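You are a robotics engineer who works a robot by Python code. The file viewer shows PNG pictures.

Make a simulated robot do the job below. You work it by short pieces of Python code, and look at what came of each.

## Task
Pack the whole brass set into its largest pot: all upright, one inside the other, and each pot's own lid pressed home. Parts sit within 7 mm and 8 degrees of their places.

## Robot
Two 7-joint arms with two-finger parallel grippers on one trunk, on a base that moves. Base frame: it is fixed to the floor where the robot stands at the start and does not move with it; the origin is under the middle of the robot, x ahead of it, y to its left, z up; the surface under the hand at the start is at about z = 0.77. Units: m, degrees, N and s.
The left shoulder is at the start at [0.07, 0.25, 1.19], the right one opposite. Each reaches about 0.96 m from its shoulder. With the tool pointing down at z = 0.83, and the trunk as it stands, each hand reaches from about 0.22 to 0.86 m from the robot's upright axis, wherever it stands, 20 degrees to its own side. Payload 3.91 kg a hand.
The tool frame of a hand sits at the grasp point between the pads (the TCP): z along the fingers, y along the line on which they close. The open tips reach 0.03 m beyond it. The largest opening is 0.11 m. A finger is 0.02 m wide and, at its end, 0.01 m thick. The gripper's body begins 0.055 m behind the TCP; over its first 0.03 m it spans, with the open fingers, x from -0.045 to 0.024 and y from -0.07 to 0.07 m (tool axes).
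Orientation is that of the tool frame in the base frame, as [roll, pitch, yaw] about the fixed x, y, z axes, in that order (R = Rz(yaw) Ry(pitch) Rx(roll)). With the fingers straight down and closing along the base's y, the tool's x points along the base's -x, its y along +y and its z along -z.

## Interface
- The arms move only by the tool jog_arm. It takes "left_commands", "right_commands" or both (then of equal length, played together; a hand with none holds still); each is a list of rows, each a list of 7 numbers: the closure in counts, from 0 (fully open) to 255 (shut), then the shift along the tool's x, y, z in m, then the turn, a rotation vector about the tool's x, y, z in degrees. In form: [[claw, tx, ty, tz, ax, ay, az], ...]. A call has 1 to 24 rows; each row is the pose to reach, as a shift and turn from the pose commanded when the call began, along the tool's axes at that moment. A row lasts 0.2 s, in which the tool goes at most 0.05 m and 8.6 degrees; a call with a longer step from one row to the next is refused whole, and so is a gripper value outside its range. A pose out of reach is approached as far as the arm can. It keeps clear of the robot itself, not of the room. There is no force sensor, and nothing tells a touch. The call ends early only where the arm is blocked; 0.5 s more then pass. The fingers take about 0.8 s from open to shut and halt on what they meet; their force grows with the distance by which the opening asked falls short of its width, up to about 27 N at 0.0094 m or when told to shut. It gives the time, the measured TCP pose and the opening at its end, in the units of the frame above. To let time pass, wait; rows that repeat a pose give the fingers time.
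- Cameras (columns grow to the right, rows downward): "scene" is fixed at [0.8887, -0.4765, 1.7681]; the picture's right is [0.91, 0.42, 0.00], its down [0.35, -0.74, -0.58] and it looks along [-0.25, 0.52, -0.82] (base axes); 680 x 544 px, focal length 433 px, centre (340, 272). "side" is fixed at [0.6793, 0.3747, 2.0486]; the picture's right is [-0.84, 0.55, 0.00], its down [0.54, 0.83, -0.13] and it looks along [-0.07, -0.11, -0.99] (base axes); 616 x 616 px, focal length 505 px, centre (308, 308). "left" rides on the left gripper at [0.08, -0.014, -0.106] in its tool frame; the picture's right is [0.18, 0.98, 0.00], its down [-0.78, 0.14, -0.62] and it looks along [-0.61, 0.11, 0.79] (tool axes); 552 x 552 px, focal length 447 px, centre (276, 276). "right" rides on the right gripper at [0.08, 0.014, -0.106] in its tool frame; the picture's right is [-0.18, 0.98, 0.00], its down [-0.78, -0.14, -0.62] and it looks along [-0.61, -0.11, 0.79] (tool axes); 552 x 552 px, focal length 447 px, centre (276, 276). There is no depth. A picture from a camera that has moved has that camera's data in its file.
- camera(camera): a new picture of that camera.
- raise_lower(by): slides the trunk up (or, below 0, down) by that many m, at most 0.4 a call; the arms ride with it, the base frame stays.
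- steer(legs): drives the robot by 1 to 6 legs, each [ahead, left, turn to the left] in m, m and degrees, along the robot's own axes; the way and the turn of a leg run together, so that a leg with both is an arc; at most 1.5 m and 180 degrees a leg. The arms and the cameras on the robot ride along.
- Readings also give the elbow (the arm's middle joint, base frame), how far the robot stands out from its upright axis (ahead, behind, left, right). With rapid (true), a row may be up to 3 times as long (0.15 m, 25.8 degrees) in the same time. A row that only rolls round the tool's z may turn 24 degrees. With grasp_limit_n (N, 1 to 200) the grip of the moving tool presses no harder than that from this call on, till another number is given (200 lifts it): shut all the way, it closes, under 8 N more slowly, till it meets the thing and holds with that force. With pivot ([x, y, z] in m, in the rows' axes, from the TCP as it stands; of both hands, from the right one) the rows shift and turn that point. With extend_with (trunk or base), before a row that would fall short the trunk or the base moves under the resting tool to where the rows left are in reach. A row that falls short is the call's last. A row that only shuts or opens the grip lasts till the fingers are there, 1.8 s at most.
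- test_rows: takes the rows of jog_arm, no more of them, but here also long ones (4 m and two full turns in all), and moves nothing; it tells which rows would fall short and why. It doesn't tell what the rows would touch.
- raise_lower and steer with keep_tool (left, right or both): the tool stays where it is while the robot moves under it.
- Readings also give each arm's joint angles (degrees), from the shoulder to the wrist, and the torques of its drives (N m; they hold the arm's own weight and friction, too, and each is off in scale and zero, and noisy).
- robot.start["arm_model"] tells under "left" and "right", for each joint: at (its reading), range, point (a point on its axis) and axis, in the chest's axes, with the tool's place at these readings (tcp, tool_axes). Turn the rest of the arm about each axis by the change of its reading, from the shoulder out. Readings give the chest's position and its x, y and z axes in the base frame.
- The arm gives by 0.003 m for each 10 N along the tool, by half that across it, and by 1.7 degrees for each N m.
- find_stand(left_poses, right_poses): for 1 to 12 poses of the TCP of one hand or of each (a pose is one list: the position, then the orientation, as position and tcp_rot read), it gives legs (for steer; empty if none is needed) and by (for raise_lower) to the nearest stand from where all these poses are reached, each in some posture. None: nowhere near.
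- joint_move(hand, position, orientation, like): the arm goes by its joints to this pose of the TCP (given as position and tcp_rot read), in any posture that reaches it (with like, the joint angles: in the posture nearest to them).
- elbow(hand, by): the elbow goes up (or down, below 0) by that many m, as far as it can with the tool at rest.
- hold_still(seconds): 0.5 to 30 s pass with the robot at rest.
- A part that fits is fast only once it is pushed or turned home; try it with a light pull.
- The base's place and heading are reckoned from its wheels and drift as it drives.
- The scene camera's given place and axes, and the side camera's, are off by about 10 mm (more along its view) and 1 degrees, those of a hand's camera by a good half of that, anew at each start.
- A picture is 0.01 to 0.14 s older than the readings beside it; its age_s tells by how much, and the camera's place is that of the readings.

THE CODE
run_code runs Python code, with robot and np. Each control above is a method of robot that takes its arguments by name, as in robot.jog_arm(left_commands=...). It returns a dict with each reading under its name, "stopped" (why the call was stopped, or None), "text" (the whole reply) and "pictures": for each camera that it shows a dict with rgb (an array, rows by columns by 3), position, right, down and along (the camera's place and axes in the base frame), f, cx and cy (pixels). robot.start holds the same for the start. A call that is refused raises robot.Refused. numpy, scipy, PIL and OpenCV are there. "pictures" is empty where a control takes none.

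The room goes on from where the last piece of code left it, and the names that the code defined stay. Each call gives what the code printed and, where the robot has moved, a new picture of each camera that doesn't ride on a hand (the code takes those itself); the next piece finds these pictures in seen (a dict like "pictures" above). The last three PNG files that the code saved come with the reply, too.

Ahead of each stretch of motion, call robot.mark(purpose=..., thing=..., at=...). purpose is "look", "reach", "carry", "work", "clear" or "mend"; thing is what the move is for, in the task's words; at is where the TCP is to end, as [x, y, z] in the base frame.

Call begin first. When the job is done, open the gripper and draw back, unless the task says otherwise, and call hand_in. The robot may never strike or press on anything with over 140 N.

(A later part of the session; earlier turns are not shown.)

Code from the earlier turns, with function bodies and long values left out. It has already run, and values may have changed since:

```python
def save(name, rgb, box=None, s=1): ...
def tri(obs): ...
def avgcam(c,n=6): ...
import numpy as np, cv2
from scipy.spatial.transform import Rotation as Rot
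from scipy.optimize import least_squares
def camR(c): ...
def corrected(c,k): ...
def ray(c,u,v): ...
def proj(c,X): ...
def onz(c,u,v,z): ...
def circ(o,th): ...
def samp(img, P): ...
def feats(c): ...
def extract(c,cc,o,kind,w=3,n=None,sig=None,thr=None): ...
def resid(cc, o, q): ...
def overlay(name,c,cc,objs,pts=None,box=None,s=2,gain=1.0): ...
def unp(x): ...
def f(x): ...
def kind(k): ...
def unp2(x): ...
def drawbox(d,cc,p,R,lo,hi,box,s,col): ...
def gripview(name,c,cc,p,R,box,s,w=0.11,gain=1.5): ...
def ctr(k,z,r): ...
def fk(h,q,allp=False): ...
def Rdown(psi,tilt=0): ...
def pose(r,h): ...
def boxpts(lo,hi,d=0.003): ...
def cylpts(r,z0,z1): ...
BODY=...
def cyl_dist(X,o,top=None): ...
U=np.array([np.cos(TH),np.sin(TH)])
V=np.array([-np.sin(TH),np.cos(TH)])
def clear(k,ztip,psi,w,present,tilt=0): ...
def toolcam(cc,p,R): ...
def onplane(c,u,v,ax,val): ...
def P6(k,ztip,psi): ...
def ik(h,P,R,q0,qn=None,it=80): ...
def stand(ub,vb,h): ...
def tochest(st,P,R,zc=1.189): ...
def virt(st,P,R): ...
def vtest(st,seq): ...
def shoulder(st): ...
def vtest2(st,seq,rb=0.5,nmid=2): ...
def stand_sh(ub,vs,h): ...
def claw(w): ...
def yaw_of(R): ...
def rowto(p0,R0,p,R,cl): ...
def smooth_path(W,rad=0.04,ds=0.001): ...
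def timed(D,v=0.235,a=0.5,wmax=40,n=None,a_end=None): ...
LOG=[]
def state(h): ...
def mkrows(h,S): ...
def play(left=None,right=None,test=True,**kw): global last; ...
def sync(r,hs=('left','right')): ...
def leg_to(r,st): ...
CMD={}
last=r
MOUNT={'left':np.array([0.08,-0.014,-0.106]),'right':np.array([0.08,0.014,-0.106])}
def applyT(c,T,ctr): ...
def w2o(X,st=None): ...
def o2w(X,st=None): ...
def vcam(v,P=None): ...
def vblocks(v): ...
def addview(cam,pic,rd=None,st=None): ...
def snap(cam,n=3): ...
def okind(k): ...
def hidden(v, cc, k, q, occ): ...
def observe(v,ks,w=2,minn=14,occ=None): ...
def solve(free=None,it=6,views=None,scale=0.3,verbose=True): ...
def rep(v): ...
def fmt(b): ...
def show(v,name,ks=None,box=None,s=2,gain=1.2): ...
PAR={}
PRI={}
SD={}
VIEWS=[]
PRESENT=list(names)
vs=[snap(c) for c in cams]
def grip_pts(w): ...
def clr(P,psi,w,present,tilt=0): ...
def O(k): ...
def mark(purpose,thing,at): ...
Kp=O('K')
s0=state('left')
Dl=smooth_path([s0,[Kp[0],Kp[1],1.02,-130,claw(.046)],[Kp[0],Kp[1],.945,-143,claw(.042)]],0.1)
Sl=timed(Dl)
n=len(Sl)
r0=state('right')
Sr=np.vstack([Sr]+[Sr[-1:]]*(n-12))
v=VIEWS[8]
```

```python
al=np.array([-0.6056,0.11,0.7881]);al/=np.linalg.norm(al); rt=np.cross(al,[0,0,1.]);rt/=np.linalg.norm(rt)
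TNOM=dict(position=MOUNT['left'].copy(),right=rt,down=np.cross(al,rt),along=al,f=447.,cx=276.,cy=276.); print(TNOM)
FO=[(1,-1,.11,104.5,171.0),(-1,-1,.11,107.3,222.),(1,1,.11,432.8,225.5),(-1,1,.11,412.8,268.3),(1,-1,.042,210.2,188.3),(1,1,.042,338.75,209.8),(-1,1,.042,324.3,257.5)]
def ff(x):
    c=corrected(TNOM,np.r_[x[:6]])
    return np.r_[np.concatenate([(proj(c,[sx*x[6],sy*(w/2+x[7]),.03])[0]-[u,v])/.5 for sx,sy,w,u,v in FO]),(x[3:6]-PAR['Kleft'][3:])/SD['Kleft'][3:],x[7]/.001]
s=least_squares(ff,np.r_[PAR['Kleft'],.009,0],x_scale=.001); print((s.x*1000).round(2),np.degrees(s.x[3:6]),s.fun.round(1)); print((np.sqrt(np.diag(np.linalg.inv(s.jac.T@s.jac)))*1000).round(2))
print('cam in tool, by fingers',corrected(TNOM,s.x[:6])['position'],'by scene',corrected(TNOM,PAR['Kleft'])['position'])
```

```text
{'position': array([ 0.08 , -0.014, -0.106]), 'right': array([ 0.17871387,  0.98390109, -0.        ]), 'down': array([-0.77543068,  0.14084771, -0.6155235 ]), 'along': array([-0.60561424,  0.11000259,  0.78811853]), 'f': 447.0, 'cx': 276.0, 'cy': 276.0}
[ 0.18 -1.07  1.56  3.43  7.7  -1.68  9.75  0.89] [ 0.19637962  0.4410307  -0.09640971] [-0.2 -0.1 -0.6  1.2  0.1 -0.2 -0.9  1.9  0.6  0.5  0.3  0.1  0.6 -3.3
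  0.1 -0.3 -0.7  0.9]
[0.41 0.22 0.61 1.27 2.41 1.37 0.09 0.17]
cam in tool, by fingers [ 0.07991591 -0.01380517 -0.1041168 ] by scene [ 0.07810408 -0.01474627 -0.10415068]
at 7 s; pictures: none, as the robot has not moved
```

```python
PRI['Kleft']=(np.r_[s.x[:3],0,0,0],np.r_[.0005,.0004,.0008,np.radians([.45]*3)])
solve()
RM=np.array([TNOM['right'],TNOM['down'],TNOM['along']])
def tcp_cam(pic):
    R=camR(pic).T@RM
    return np.array(pic['position'])-R@MOUNT['left'],R
def here():
    p,R=tcp_cam(robot.camera(camera='left')['pictures']['left']); return p,R
def err(pr=True):
    p,R=here(); e=p-CMD['left'][0]; er=np.degrees(Rot.from_matrix(R@CMD['left'][1].T).as_rotvec())
    LOG[-1]['pc']=p;LOG[-1]['Rc']=R
    if pr: print('tcp by camera',p.round(4),'err',(e*1000).round(1),er.round(2))
    return e
e=err()
for b in ['Kleft','T1']: print(fmt(b),(SD[b][:3]*1000).round(1),np.degrees(SD[b][3:]).round(2))
for v in VIEWS: 
    if v['cam'] in MOUNT: print(fmt('V%d'%v['id']))
def rel(k,v):
    # place of k in the odometry frame as this view sees it (the view's own pose error taken out)
    X=w2o(PAR[k],v['st']); T=PAR['V%d'%v['id']]
    return Rot.from_rotvec(T[3:]).as_matrix().T@(X-v['tcp']-T[:3])+v['tcp']
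for k in ['K','G','D','J','I','L9']: print(fmt(k))
print(rel('K',VIEWS[8]))
overlay('a.png',VIEWS[8]['pic'],vcam(VIEWS[8]),{'K':PAR['K'],'':PAR['K']+[0,0,0,.0015]},box=(233,70,313,150),s=10,gain=.8)
```

```text
cost 1023.3 step 2e-05
tcp by camera [ 0.8386 -0.189   0.9474] err [-1.2 -1.4  2.4] [0.3  0.07 0.12]
Kleft [ 0.  -1.   1.9] mm [ 0.16  0.51 -0.02] deg [0.5 0.4 0.7] [0.07 0.1  0.13]
T1 [ 4.5 -4.   0.1] mm [ 0.   -0.01 -0.12] deg [1.2 1.4 0.3] [0.03 0.03 0.09]
V2 [0.1 0.2 0.1] mm [0.02 0.01 0.02] deg
V3 [-0.  -0.2 -0.4] mm [-0.04  0.06 -0.01] deg
V6 [ 0.1 -0.3  0.3] mm [-0.    0.   -0.02] deg
V7 [0.1 0.1 0.4] mm [ 0.01 -0.04 -0.  ] deg
V8 [-0.2  0.1 -0.4] mm [ 0.   -0.02  0.02] deg
K odo [ 0.8397 -0.1881  0.7952] dia 30.2 sd [1.6 1.5 1.1 0.1]
G odo [ 0.8929 -0.2573  0.8471] dia 92.0 sd [1.7 1.7 1.  0.1]
D odo [ 0.9239 -0.1213  0.9012] dia 136.7 sd [1.5 1.6 1.  0.2]
J odo [0.498  0.7725 0.799 ] dia 45.2 sd [1.5 1.6 1.6 0.2]
I odo [0.5876 0.6103 0.8099] dia 61.5 sd [1.2 1.3 1.4 0.2]
L9 odo [0.7463 0.5346 0.7808] dia 66.0 sd [1.2 1.2 1.2 0.1]
[ 0.83978829 -0.18818155  0.7955819 ]
at 7 s; pictures: a.png
```

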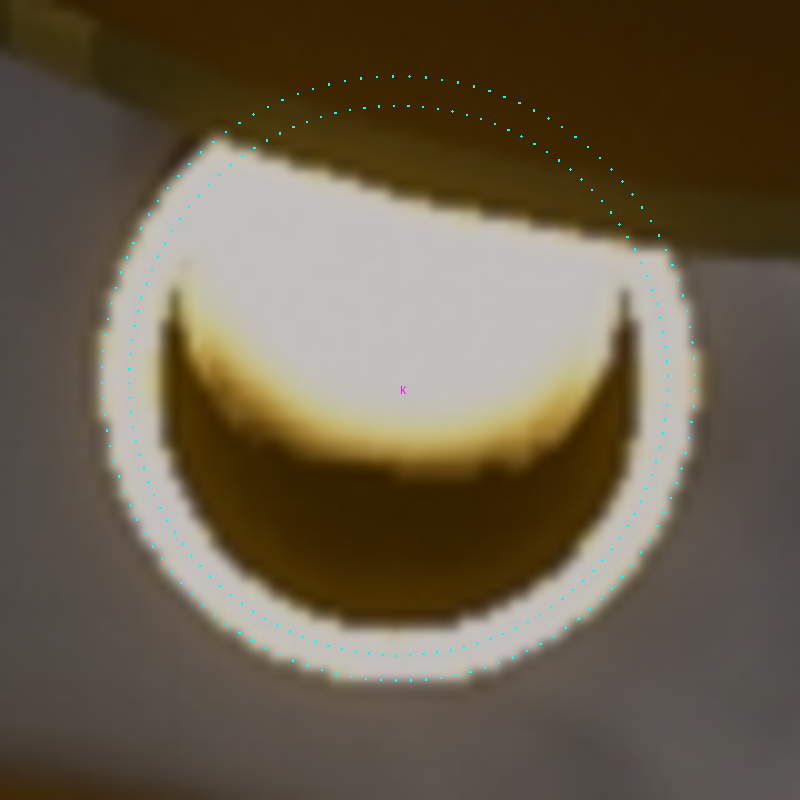

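```python
def go(W,rad=0.04,v=0.235,a=0.5,a_end=None,wmax=40,tail=None,pr=True,**kw):
    S=timed(smooth_path([state('left')]+[list(w) for w in W],rad),v=v,a=a,wmax=wmax,a_end=a_end)
    if tail is not None: S=np.vstack([S,tail])
    if len(S)>24: raise Exception('too many rows %d'%len(S))
    play(S,**kw); return err(pr)
e=np.array([-1.2,-1.0,2.2])/1000
tg=np.r_[rel('K',VIEWS[8])[:2],.8200]-e
e=go([[*tg,-143,claw(.042)]],v=.15,a=.4,a_end=.25)
v=snap('left'); observe(v,['K','L1','G'],3); show(v,'a.png',['K','L1','G','D']); rep(v)
```

```text
left t 8.6 rows 7 at [ 0.8379 -0.1859  0.8193] err mm [-3.1  1.3  1.5] deg [0.3 0.1 0.2] w 0.0421 
   q [70.9, 23.5, -81.5, 60.6, 74.2, -82.2, -87.2] tq [28.97, 0.26, 7.3, 3.89, 0.06, 0.03, 0.01] elbow [0.6148, 0.1064, 1.0689] chest [0.0897, -0.1324, 1.1884]
tcp by camera [ 0.8399 -0.1855  0.8197] err [-1.1  1.7  1.9] [0.35 0.07 0.12]
view 9 left {} V9 [0. 0. 0.] mm [0. 0. 0.] deg
at 9 s; pictures: scene, side, a.png
```

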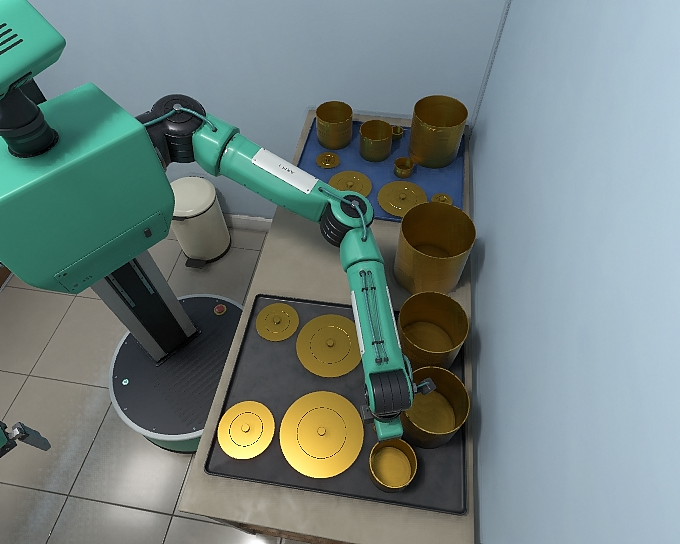

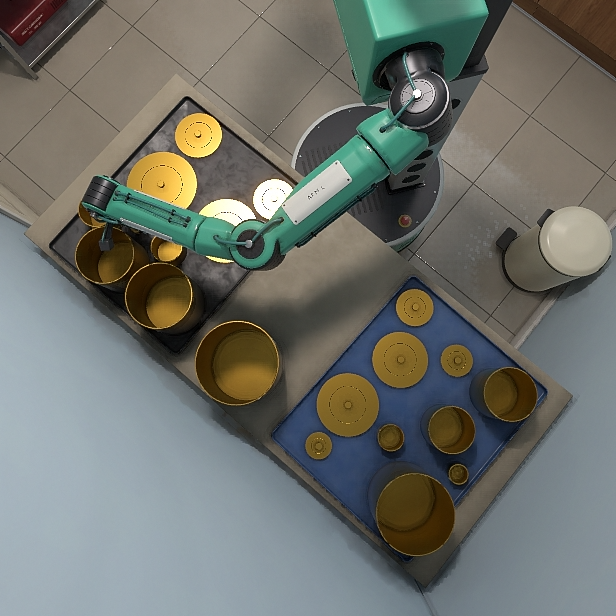

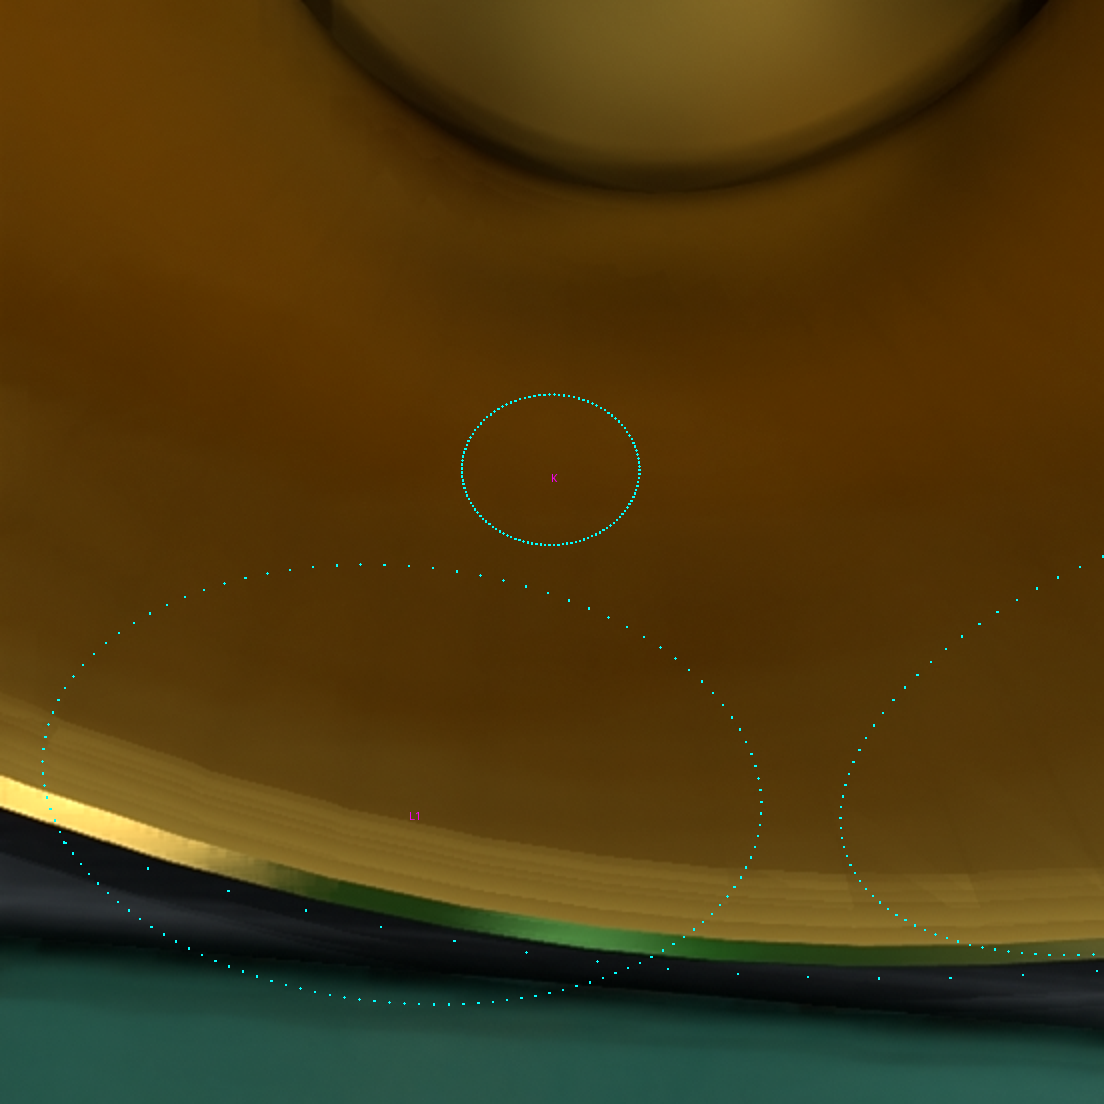

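```python
def shut(cl=255,**kw):
    s=state('left'); s[4]=cl; r=play(s[None],test=False,**kw); return r
r=shut(grasp_limit_n=12)
Jp=O('J')
mark('carry','smallest brass cup',[Jp[0],Jp[1],.83])
s=state('left')
e=go([[s[0],s[1],.90,-143,255],[s[0]-.015,s[1]+.035,.975,-135,255]],rad=.04)
v=snap('left'); PRESENT.remove('K'); observe(v,PRESENT,3); solve(); rep(v); show(v,'a.png')
```

```text
left t 9.7 rows 1 at [ 0.8389 -0.1855  0.8194] err mm [-2.1  1.7  1.6] deg [ 0.2 -0.1  0.1] w 0.0321 
   q [70.8, 23.4, -81.4, 60.6, 74.1, -82.0, -87.2] tq [29.55, 0.8, 7.47, 3.71, 0.13, 0.02, -0.06] elbow [0.6137, 0.1057, 1.0692] chest [0.0897, -0.1325, 1.1884]
left t 11.5 rows 6 at [ 0.8252 -0.1535  0.9761] err mm [-0.8 -1.3  1.1] deg [ 0.21 -0.35 -0.1 ] w 0.0321 
   q [80.2, 31.9, -76.9, 75.3, 79.6, -95.3, -74.5] tq [28.32, 0.01, 8.64, 2.77, 0.19, 0.02, -0.12] elbow [0.6217, 0.1602, 1.1399] chest [0.0901, -0.1302, 1.1916]
tcp by camera [ 0.8242 -0.1532  0.9759] err [-1.8 -1.   0.9] [ 0.2  -0.14 -0.06]
cost 1137.9 step 0.0
view 10 left {'D': (45, 0.23), 'G': (70, 0.23), 'H': (70, 0.06), 'L1': (70, 0.09), 'L2': (70, 0.06), 'L5': (23, 0.08)} V10 [-0.   0.1  0.4] mm [-0.    0.   -0.04] deg
at 12 s; pictures: scene, side, a.png
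```

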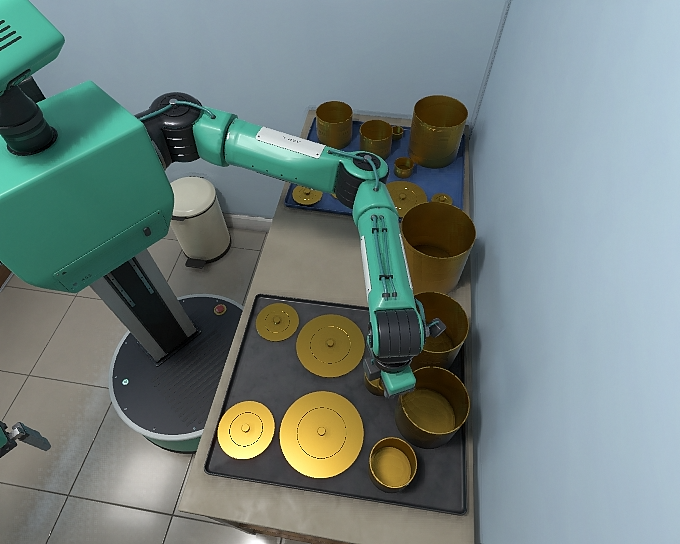

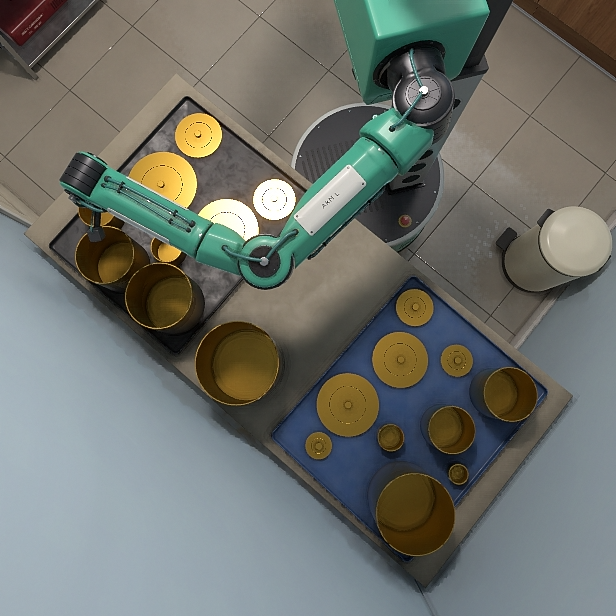

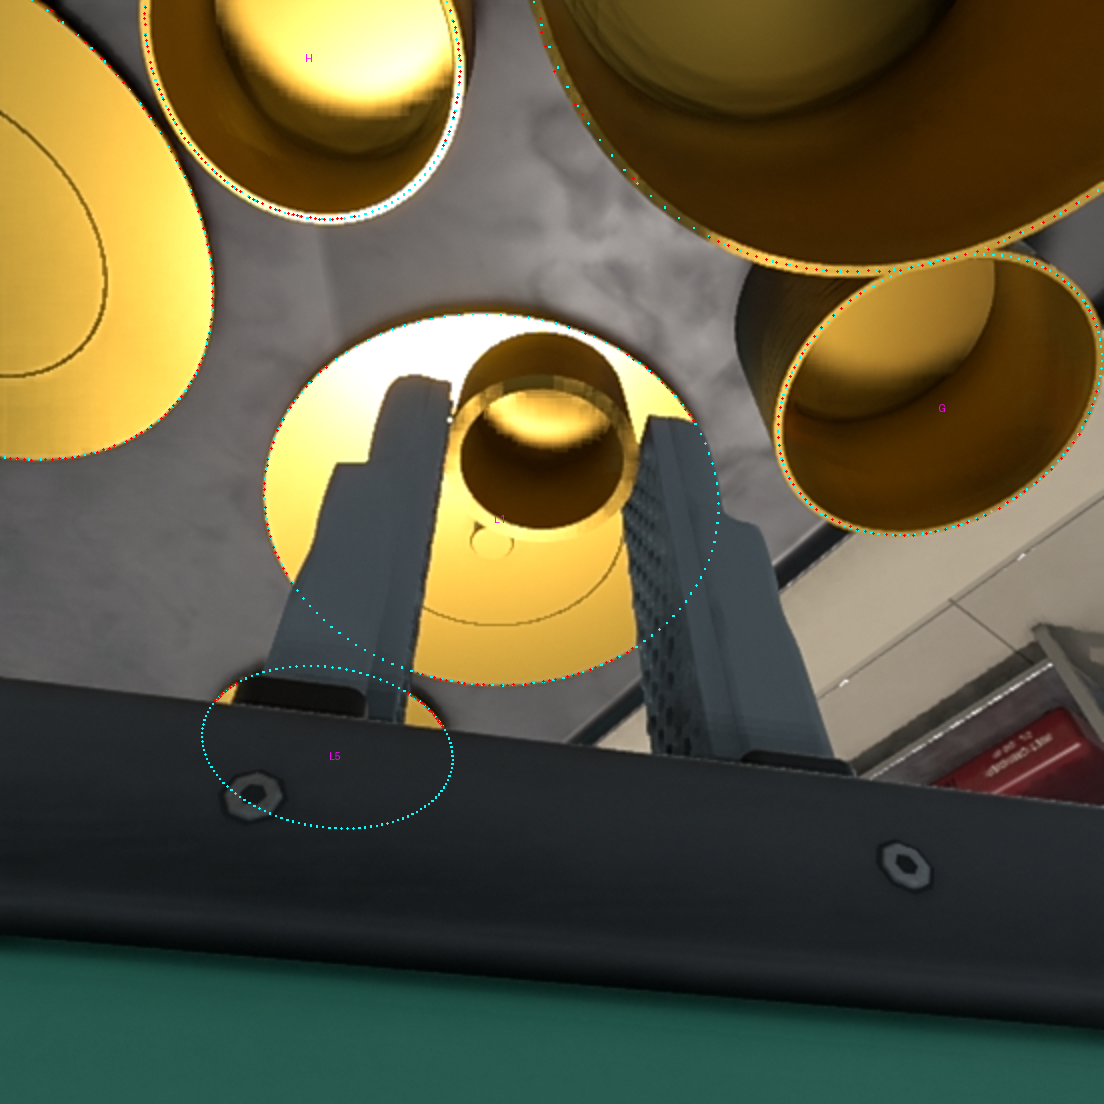

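```python
def handcam():
    c=corrected(TNOM,PAR['Kleft']); F=np.diag([-1.,1,-1]); d=dict(c)
    for k in ('position','right','down','along'): d[k]=F@c[k]
    return d   # frame: x ahead (away from the camera), y left, z up, origin TCP
def fitheld(pic,o,kind,fixr=True,ws=(8,3,1.5),thr=None,sel=None):
    hc=handcam(); o=np.array(o,float)
    for w in ws:
        q=extract(pic,hc,o,kind,w=w,thr=thr)
        if sel is not None: q=q[sel(q)]
        f=lambda x: resid(hc,np.r_[x[:3],o[3]] if fixr else x,q)
        s=least_squares(f,o[:3] if fixr else o,loss='cauchy',f_scale=max(.3,w/5),x_scale=.001)
        o=np.r_[s.x,o[3]] if fixr else s.x
    print('held',(o*1000).round(2),'n',len(q),'med',np.median(np.abs(s.fun)).round(2))
    return o,q
oK,q=fitheld(v['pic'],[0,0,-.0245,.0136],'rise')
overlay('a.png',v['pic'],handcam(),{'':oK,' ':oK+[0,0,0,.003],'  ':oK+[0,0,-.019,.003]},[q],box=(200,150,350,290),s=7)
for psi in range(-50,35,10): print(psi,clr(np.r_[PAR['J'][:2],.794],psi,.058,'ABCDEFGHI'))
```

```text
held [-1.190e+00 -1.000e-02 -2.271e+01  1.360e+01] n 89 med 0.09
-50 {'leftw': np.float64(7.0), 'B': np.float64(8.9)}
-40 {'B': np.float64(11.9), 'F': np.float64(13.9)}
-30 {'B': np.float64(11.7), 'F': np.float64(13.9)}
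-20 {'B': np.float64(13.7), 'F': np.float64(13.9)}
-10 {'F': np.float64(13.9), 'B': np.float64(14.7)}
0 {'B': np.float64(13.7), 'F': np.float64(13.9)}
10 {'B': np.float64(11.7), 'F': np.float64(13.9)}
20 {'B': np.float64(11.9), 'F': np.float64(14.0)}
30 {'B': np.float64(8.9), 'F': np.float64(16.7)}
at 12 s; pictures: a.png
```

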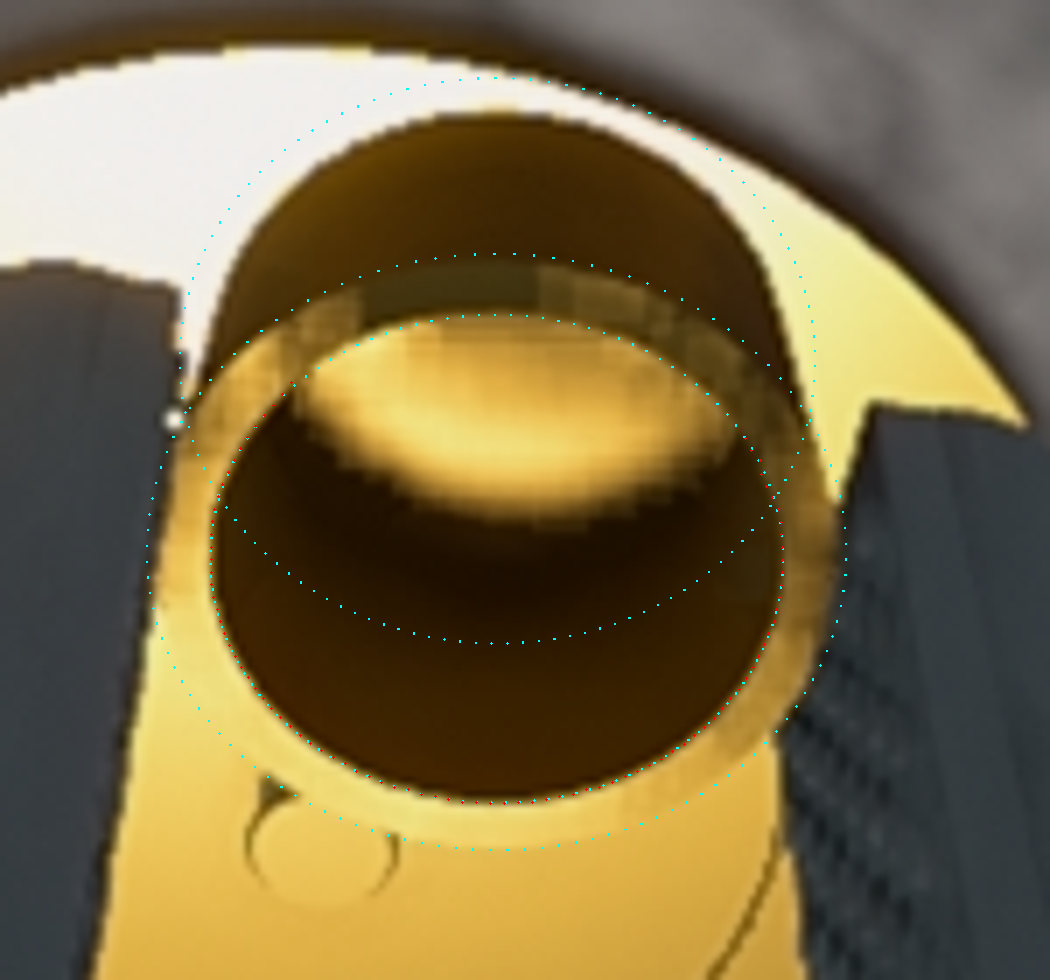

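```python
def held_pts(r,z0,z1):
    return np.array([[r*np.cos(a),r*np.sin(a),z] for a in np.linspace(0,2*np.pi,40,endpoint=False) for z in np.linspace(z0,z1,8)])
TOP={}
def check(S,held=None,skip=(),w=None):
    # least clearance of the hand and its load along the rows
    S=np.vstack([state('left'),S]); best=(9,None,None)
    for i in range(len(S)-1):
        for t in (.34,.67,1):
            s=S[i]+(S[i+1]-S[i])*t; ww=.11*(1-s[4]/255) if w is None else w
            X=grip_pts(ww)
            if held is not None: X=np.vstack([X,held_pts(*held)])
            X=o2w(s[:3])+X@Rdown(s[3]).T
            d={n:cyl_dist(X,PAR[n],TOP.get(n,PAR[n][2]+(.01 if n[0]=='L' else 0))) for n in PRESENT if n not in skip}
            d['back']=0.96-(X[:,:2]@U).max(); d['leftw']=0.70-(X[:,:2]@V).max()
            n=min(d,key=d.get)
            if d[n]<best[0]: best=(d[n],n,i)
    print('rows',len(S)-1,'least clearance %.0f mm to %s at row %d'%(best[0]*1000,best[1],best[2]+1))
    return best[0]
def plan(W,rad=0.04,v=0.245,a=0.7,a_end=None,wmax=41,start=None):
    return timed(smooth_path([state('left') if start is None else start]+[list(w) for w in W],rad),v=v,a=a,wmax=wmax,a_end=a_end)
def run(S,**kw):
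    play(S,**kw); return err()
Jp=O('J')
S=plan([[.66,.24,1.005,-82,255],[Jp[0],Jp[1],.99,-13,255],[Jp[0],Jp[1],.94,-10,255]],rad=[0,.2,.06,0])
check(S,held=(.017,.023,.046),w=.033)
if len(S)<=24:
    e=run(S)
    v=snap('left'); observe(v,PRESENT,5); solve(scale=.6); observe(v,PRESENT,1.5); solve(); rep(v); show(v,'a.png'); print(fmt('J'),rel('J',v))
```

```text
rows 23 least clearance 18 mm to A at row 10
left t 17.2 rows 23 at [0.4968 0.7722 0.9427] err mm [-1.  -0.6  2.7] deg [ 0.35  0.24 -0.1 ] w 0.0321 
   q [76.5, 106.2, -100.5, 41.1, 110.2, -77.5, -58.9] tq [-3.38, 6.37, 5.36, -2.39, 0.2, -0.1, -0.11] elbow [0.2718, 0.4815, 1.2058] chest [0.0879, -0.1273, 1.1865]
tcp by camera [0.4964 0.7711 0.9421] err [-1.4 -1.6  2.1] [ 0.34  0.17 -0.  ]
cost 408.1 step 0.0
cost 1187.2 step 0.0
view 11 left {'F': (70, 0.09), 'I': (70, 0.05), 'J': (70, 0.13), 'L3': (15, 0.17)} V11 [ 0.1  0.  -0.2] mm [ 0.02  0.03 -0.02] deg
J odo [0.4969 0.7721 0.7999] dia 45.5 sd [1.2 0.9 1.  0.1] [0.49693235 0.77199491 0.80016472]
at 17 s; pictures: scene, side, a.png
```

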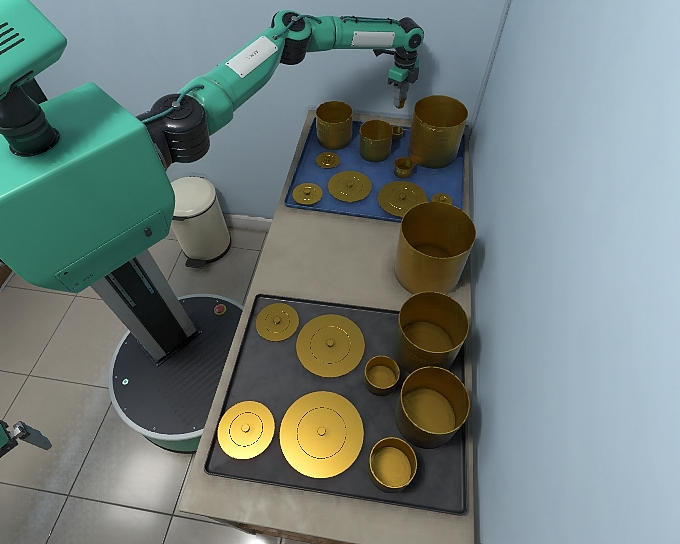

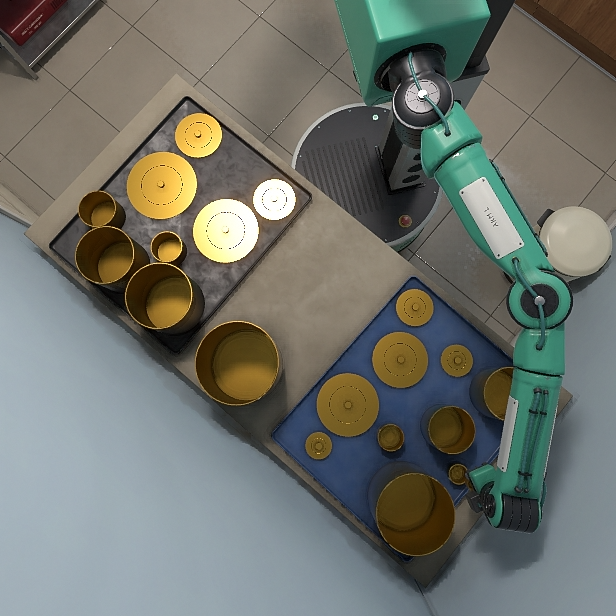

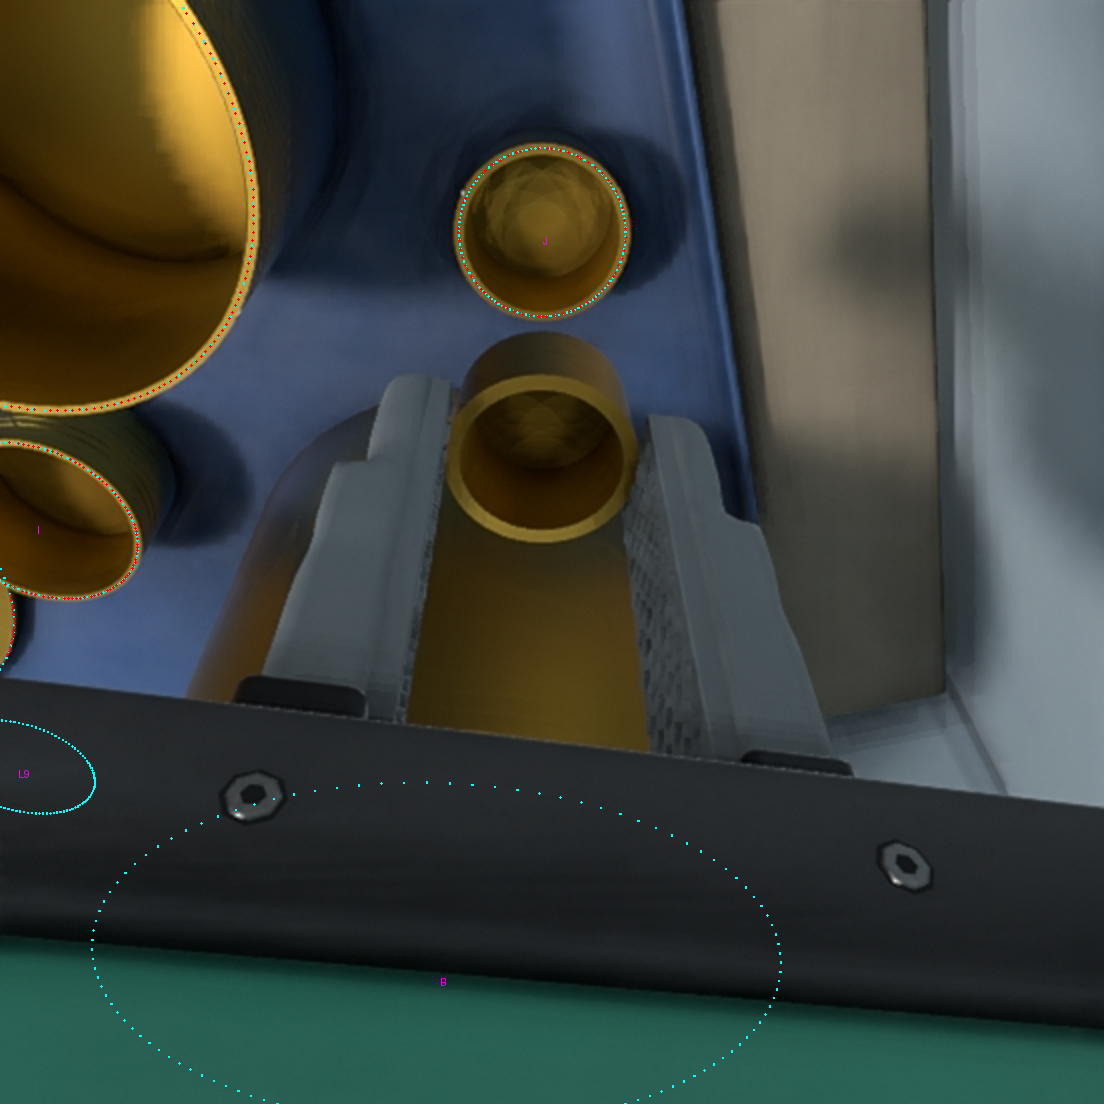

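```python
def fwd(psi,x,y=0): 
    a=np.radians(psi); return np.array([x*np.cos(a)-y*np.sin(a),x*np.sin(a)+y*np.cos(a),0])
e=np.array([-1.2,-.9,2.2])/1000
tg=np.r_[rel('J',v)[:2],.8312]-e+fwd(-10,.0008)
S=plan([[*tg,-10,255]],v=.15,a=.5,a_end=.2); check(S,w=.033,skip='J'); e=run(S)
v=snap('left'); show(v,'a.png',['J','F'],box=(150,120,400,330),s=5,gain=1.6)
```

```text
rows 7 least clearance 13 mm to B at row 7
left t 19.0 rows 7 at [0.4963 0.7735 0.8306] err mm [-2.6  0.7  1.6] deg [ 0.12  0.08 -0.  ] w 0.0321 
   q [77.4, 93.5, -144.8, 30.6, 154.3, -62.6, -72.0] tq [-0.57, 6.85, 1.7, -5.94, 0.01, -0.11, -0.02] elbow [0.3432, 0.471, 1.1775] chest [0.0885, -0.128, 1.189]
tcp by camera [0.4963 0.7718 0.8295] err [-2.6 -0.9  0.5] [ 0.05  0.1  -0.04]
at 19 s; pictures: scene, side, a.png
```

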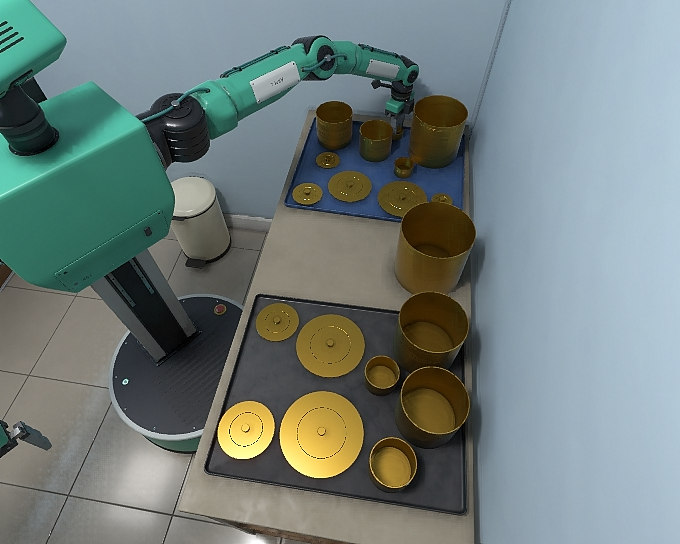

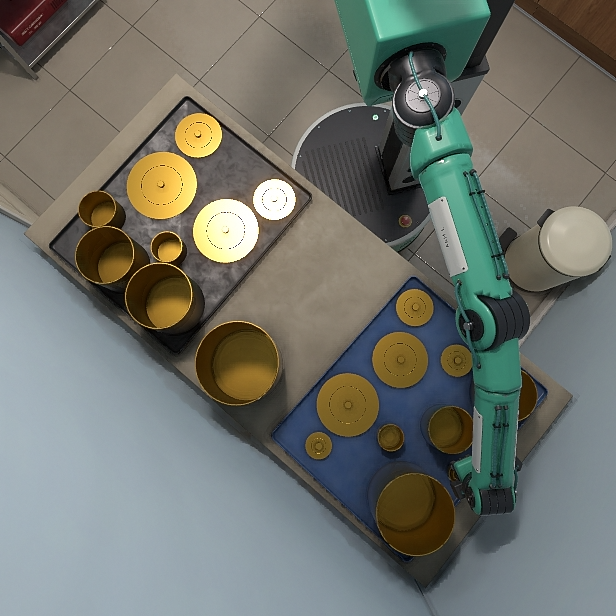

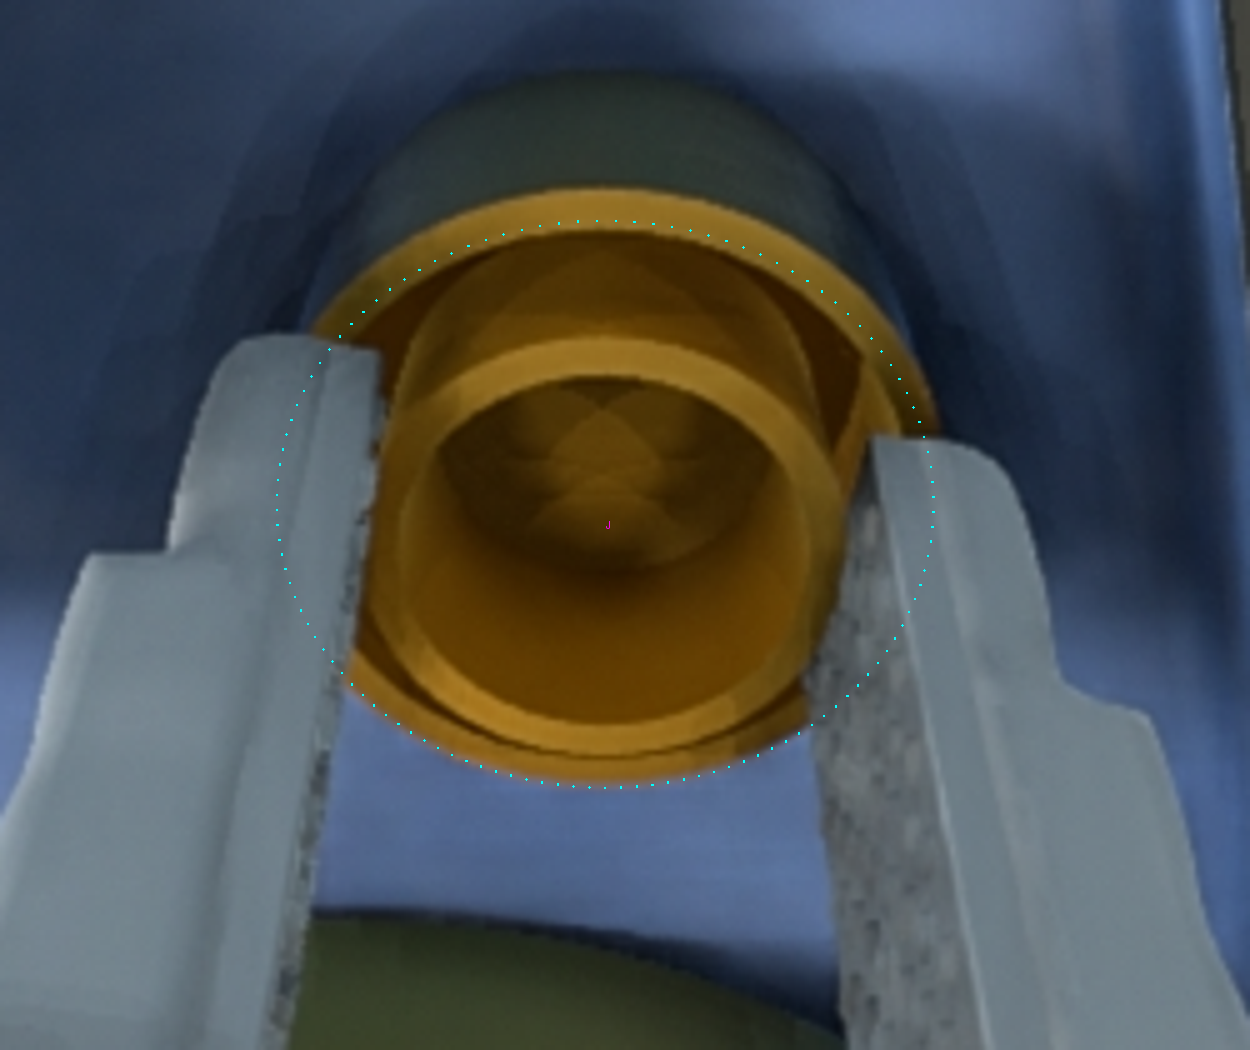

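```python
oJ,q=fitheld(v['pic'],[0,0,-.030,.0228+.0014],'lid',ws=(5,2,1.5))
mark('clear','smallest brass cup',state('left'))
r=shut(claw(.058))
v=snap('left'); 
oJ,q=fitheld(v['pic'],oJ,'lid',ws=(5,2,1.5))
oK2,q2=fitheld(v['pic'],[0,0,-.031,.0137],'rise',ws=(8,3,1.5),thr=2)
overlay('a.png',v['pic'],handcam(),{'':oJ,' ':oK2},[q,q2],box=(150,120,400,330),s=5,gain=1.6)
```

```text
held [  0.71   0.17 -31.32  24.2 ] n 105 med 0.1
left t 20.3 rows 1 at [0.4955 0.7727 0.8323] err mm [-3.4 -0.1  3.3] deg [0.02 0.1  0.  ] w 0.0578 
   q [77.4, 93.6, -144.5, 30.7, 153.9, -62.7, -71.9] tq [-0.44, 5.87, 1.66, -6.41, 0.09, 0.03, -0.09] elbow [0.3454, 0.4687, 1.1749] chest [0.0885, -0.1278, 1.1889]
held [  1.86  -0.48 -31.8   24.2 ] n 200 med 0.1
held [  0.19  -0.35 -31.96  13.7 ] n 117 med 0.1
at 20 s; pictures: scene, side, a.png
```

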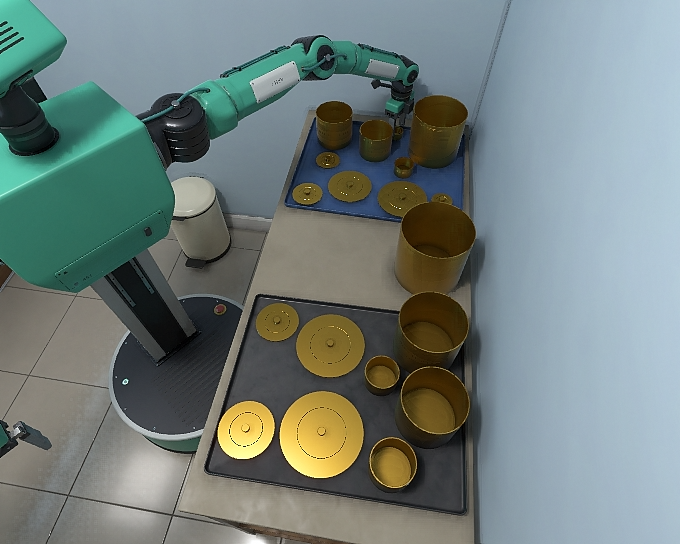

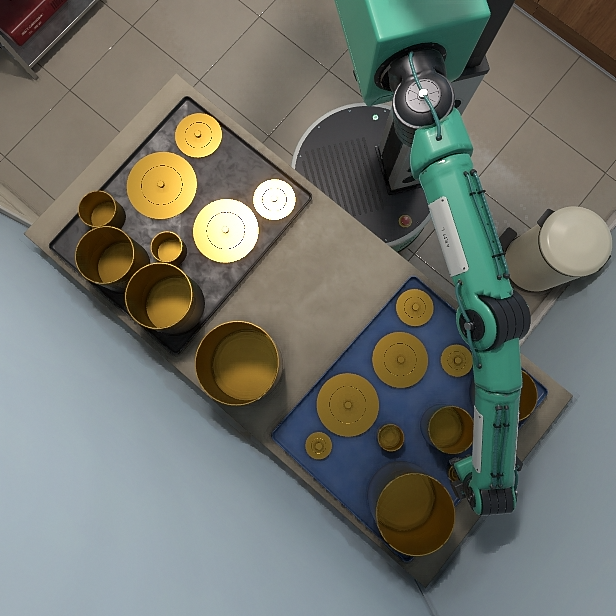

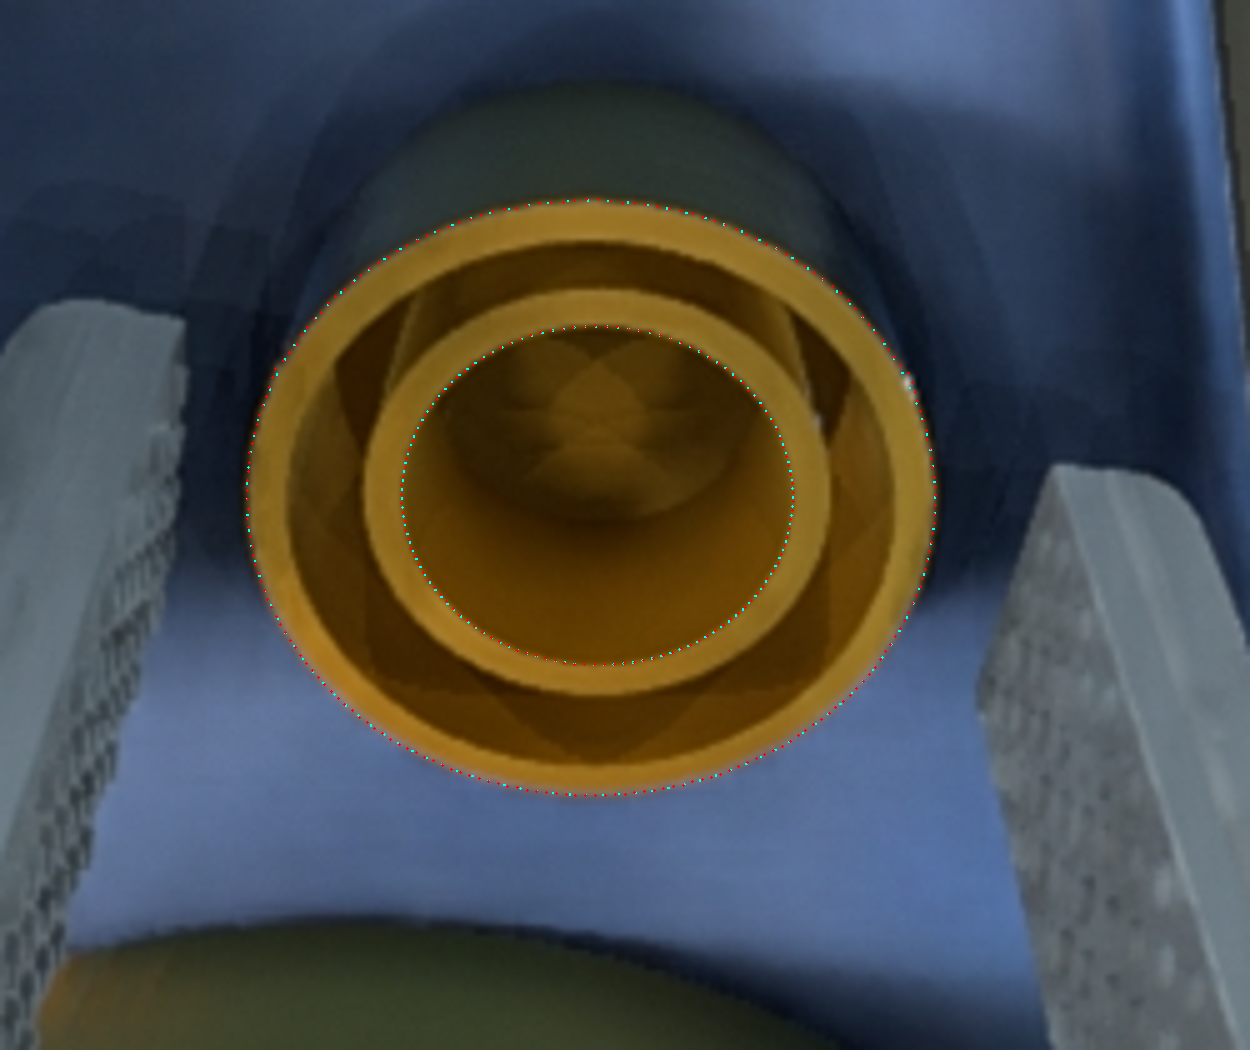

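```python
s=state('left'); Ip=O('I')
tg=s[:3]+fwd(-10,.0015,-.0004)+[0,0,-.0072]
mark('reach','second smallest brass cup',tg)
play(np.array([[*tg,-10,s[4]],[*tg,-10,s[4]],[*tg,-10,255]]),grasp_limit_n=12); err()
v=snap('left'); oJ,q=fitheld(v['pic'],[0,0,-.025,.0242],'lid',ws=(8,2,1.5))
print(last['left_width'])
if .044<last['left_width']<.05 and oJ[2]>-.0275:
    PRESENT.remove('J'); s=state('left')
    mark('carry','second smallest brass cup',[Ip[0],Ip[1],.841])
    S=plan([[s[0],s[1],.935,-10,255],[.515,.675,.945,15,255],[Ip[0],Ip[1],.935,40,255],[Ip[0],Ip[1],.895,42,255]],rad=[0,.035,.05,.03,0],v=.2,a=.5)
    if check(S,held=(.0245,.024,.05),w=.048)>.008:
        e=run(S)
        v=snap('left'); observe(v,PRESENT,5); solve(scale=.6); observe(v,PRESENT,1.5); solve(); rep(v); show(v,'a.png'); print(fmt('I'),rel('I',v))
        oJ,q=fitheld(v['pic'],oJ,'lid',ws=(3,2,1.5))
```

```text
left t 21.9 rows 3 at [0.4983 0.772  0.8246] err mm [-2.  -0.1  2.8] deg [ 0.13  0.18 -0.1 ] w 0.0465 
   q [73.2, 91.5, -147.4, 29.6, 162.0, -61.9, -74.1] tq [-0.75, 8.94, 1.05, -7.14, 0.11, 0.01, -0.07] elbow [0.3526, 0.4661, 1.1765] chest [0.0882, -0.127, 1.189]
tcp by camera [0.4998 0.7712 0.8253] err [-0.5 -0.9  3.5] [ 0.17  0.17 -0.17]
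held [ -0.75   0.15 -24.63  24.2 ] n 154 med 0.09
0.0465
rows 12 least clearance 11 mm to B at row 1
left t 24.8 rows 12 at [0.585  0.6096 0.898 ] err mm [-1.7 -0.4  3. ] deg [-0.06  0.22  0.3 ] w 0.0465 
   q [48.7, 108.0, -84.7, 74.3, 113.2, -61.3, 21.8] tq [0.03, 18.08, 7.09, -2.36, 0.1, 0.08, -0.11] elbow [0.2812, 0.4771, 1.2619] chest [0.0878, -0.1274, 1.1895]
tcp by camera [0.586  0.6087 0.8973] err [-0.7 -1.2  2.3] [0.06 0.14 0.2 ]
cost 443.6 step 0.0
cost 1242.6 step 0.0
view 15 left {'F': (44, 0.06), 'I': (70, 0.11), 'L3': (57, 0.08), 'L9': (43, 0.09)} V15 [-0.4  0.1  0.1] mm [0.01 0.   0.04] deg
I odo [0.5872 0.6101 0.811 ] dia 61.8 sd [0.9 0.8 0.8 0.1] [0.5876483  0.60995758 0.81084241]
held [ -0.51   0.32 -24.94  24.2 ] n 134 med 0.1
at 25 s; pictures: scene, side, a.png
```

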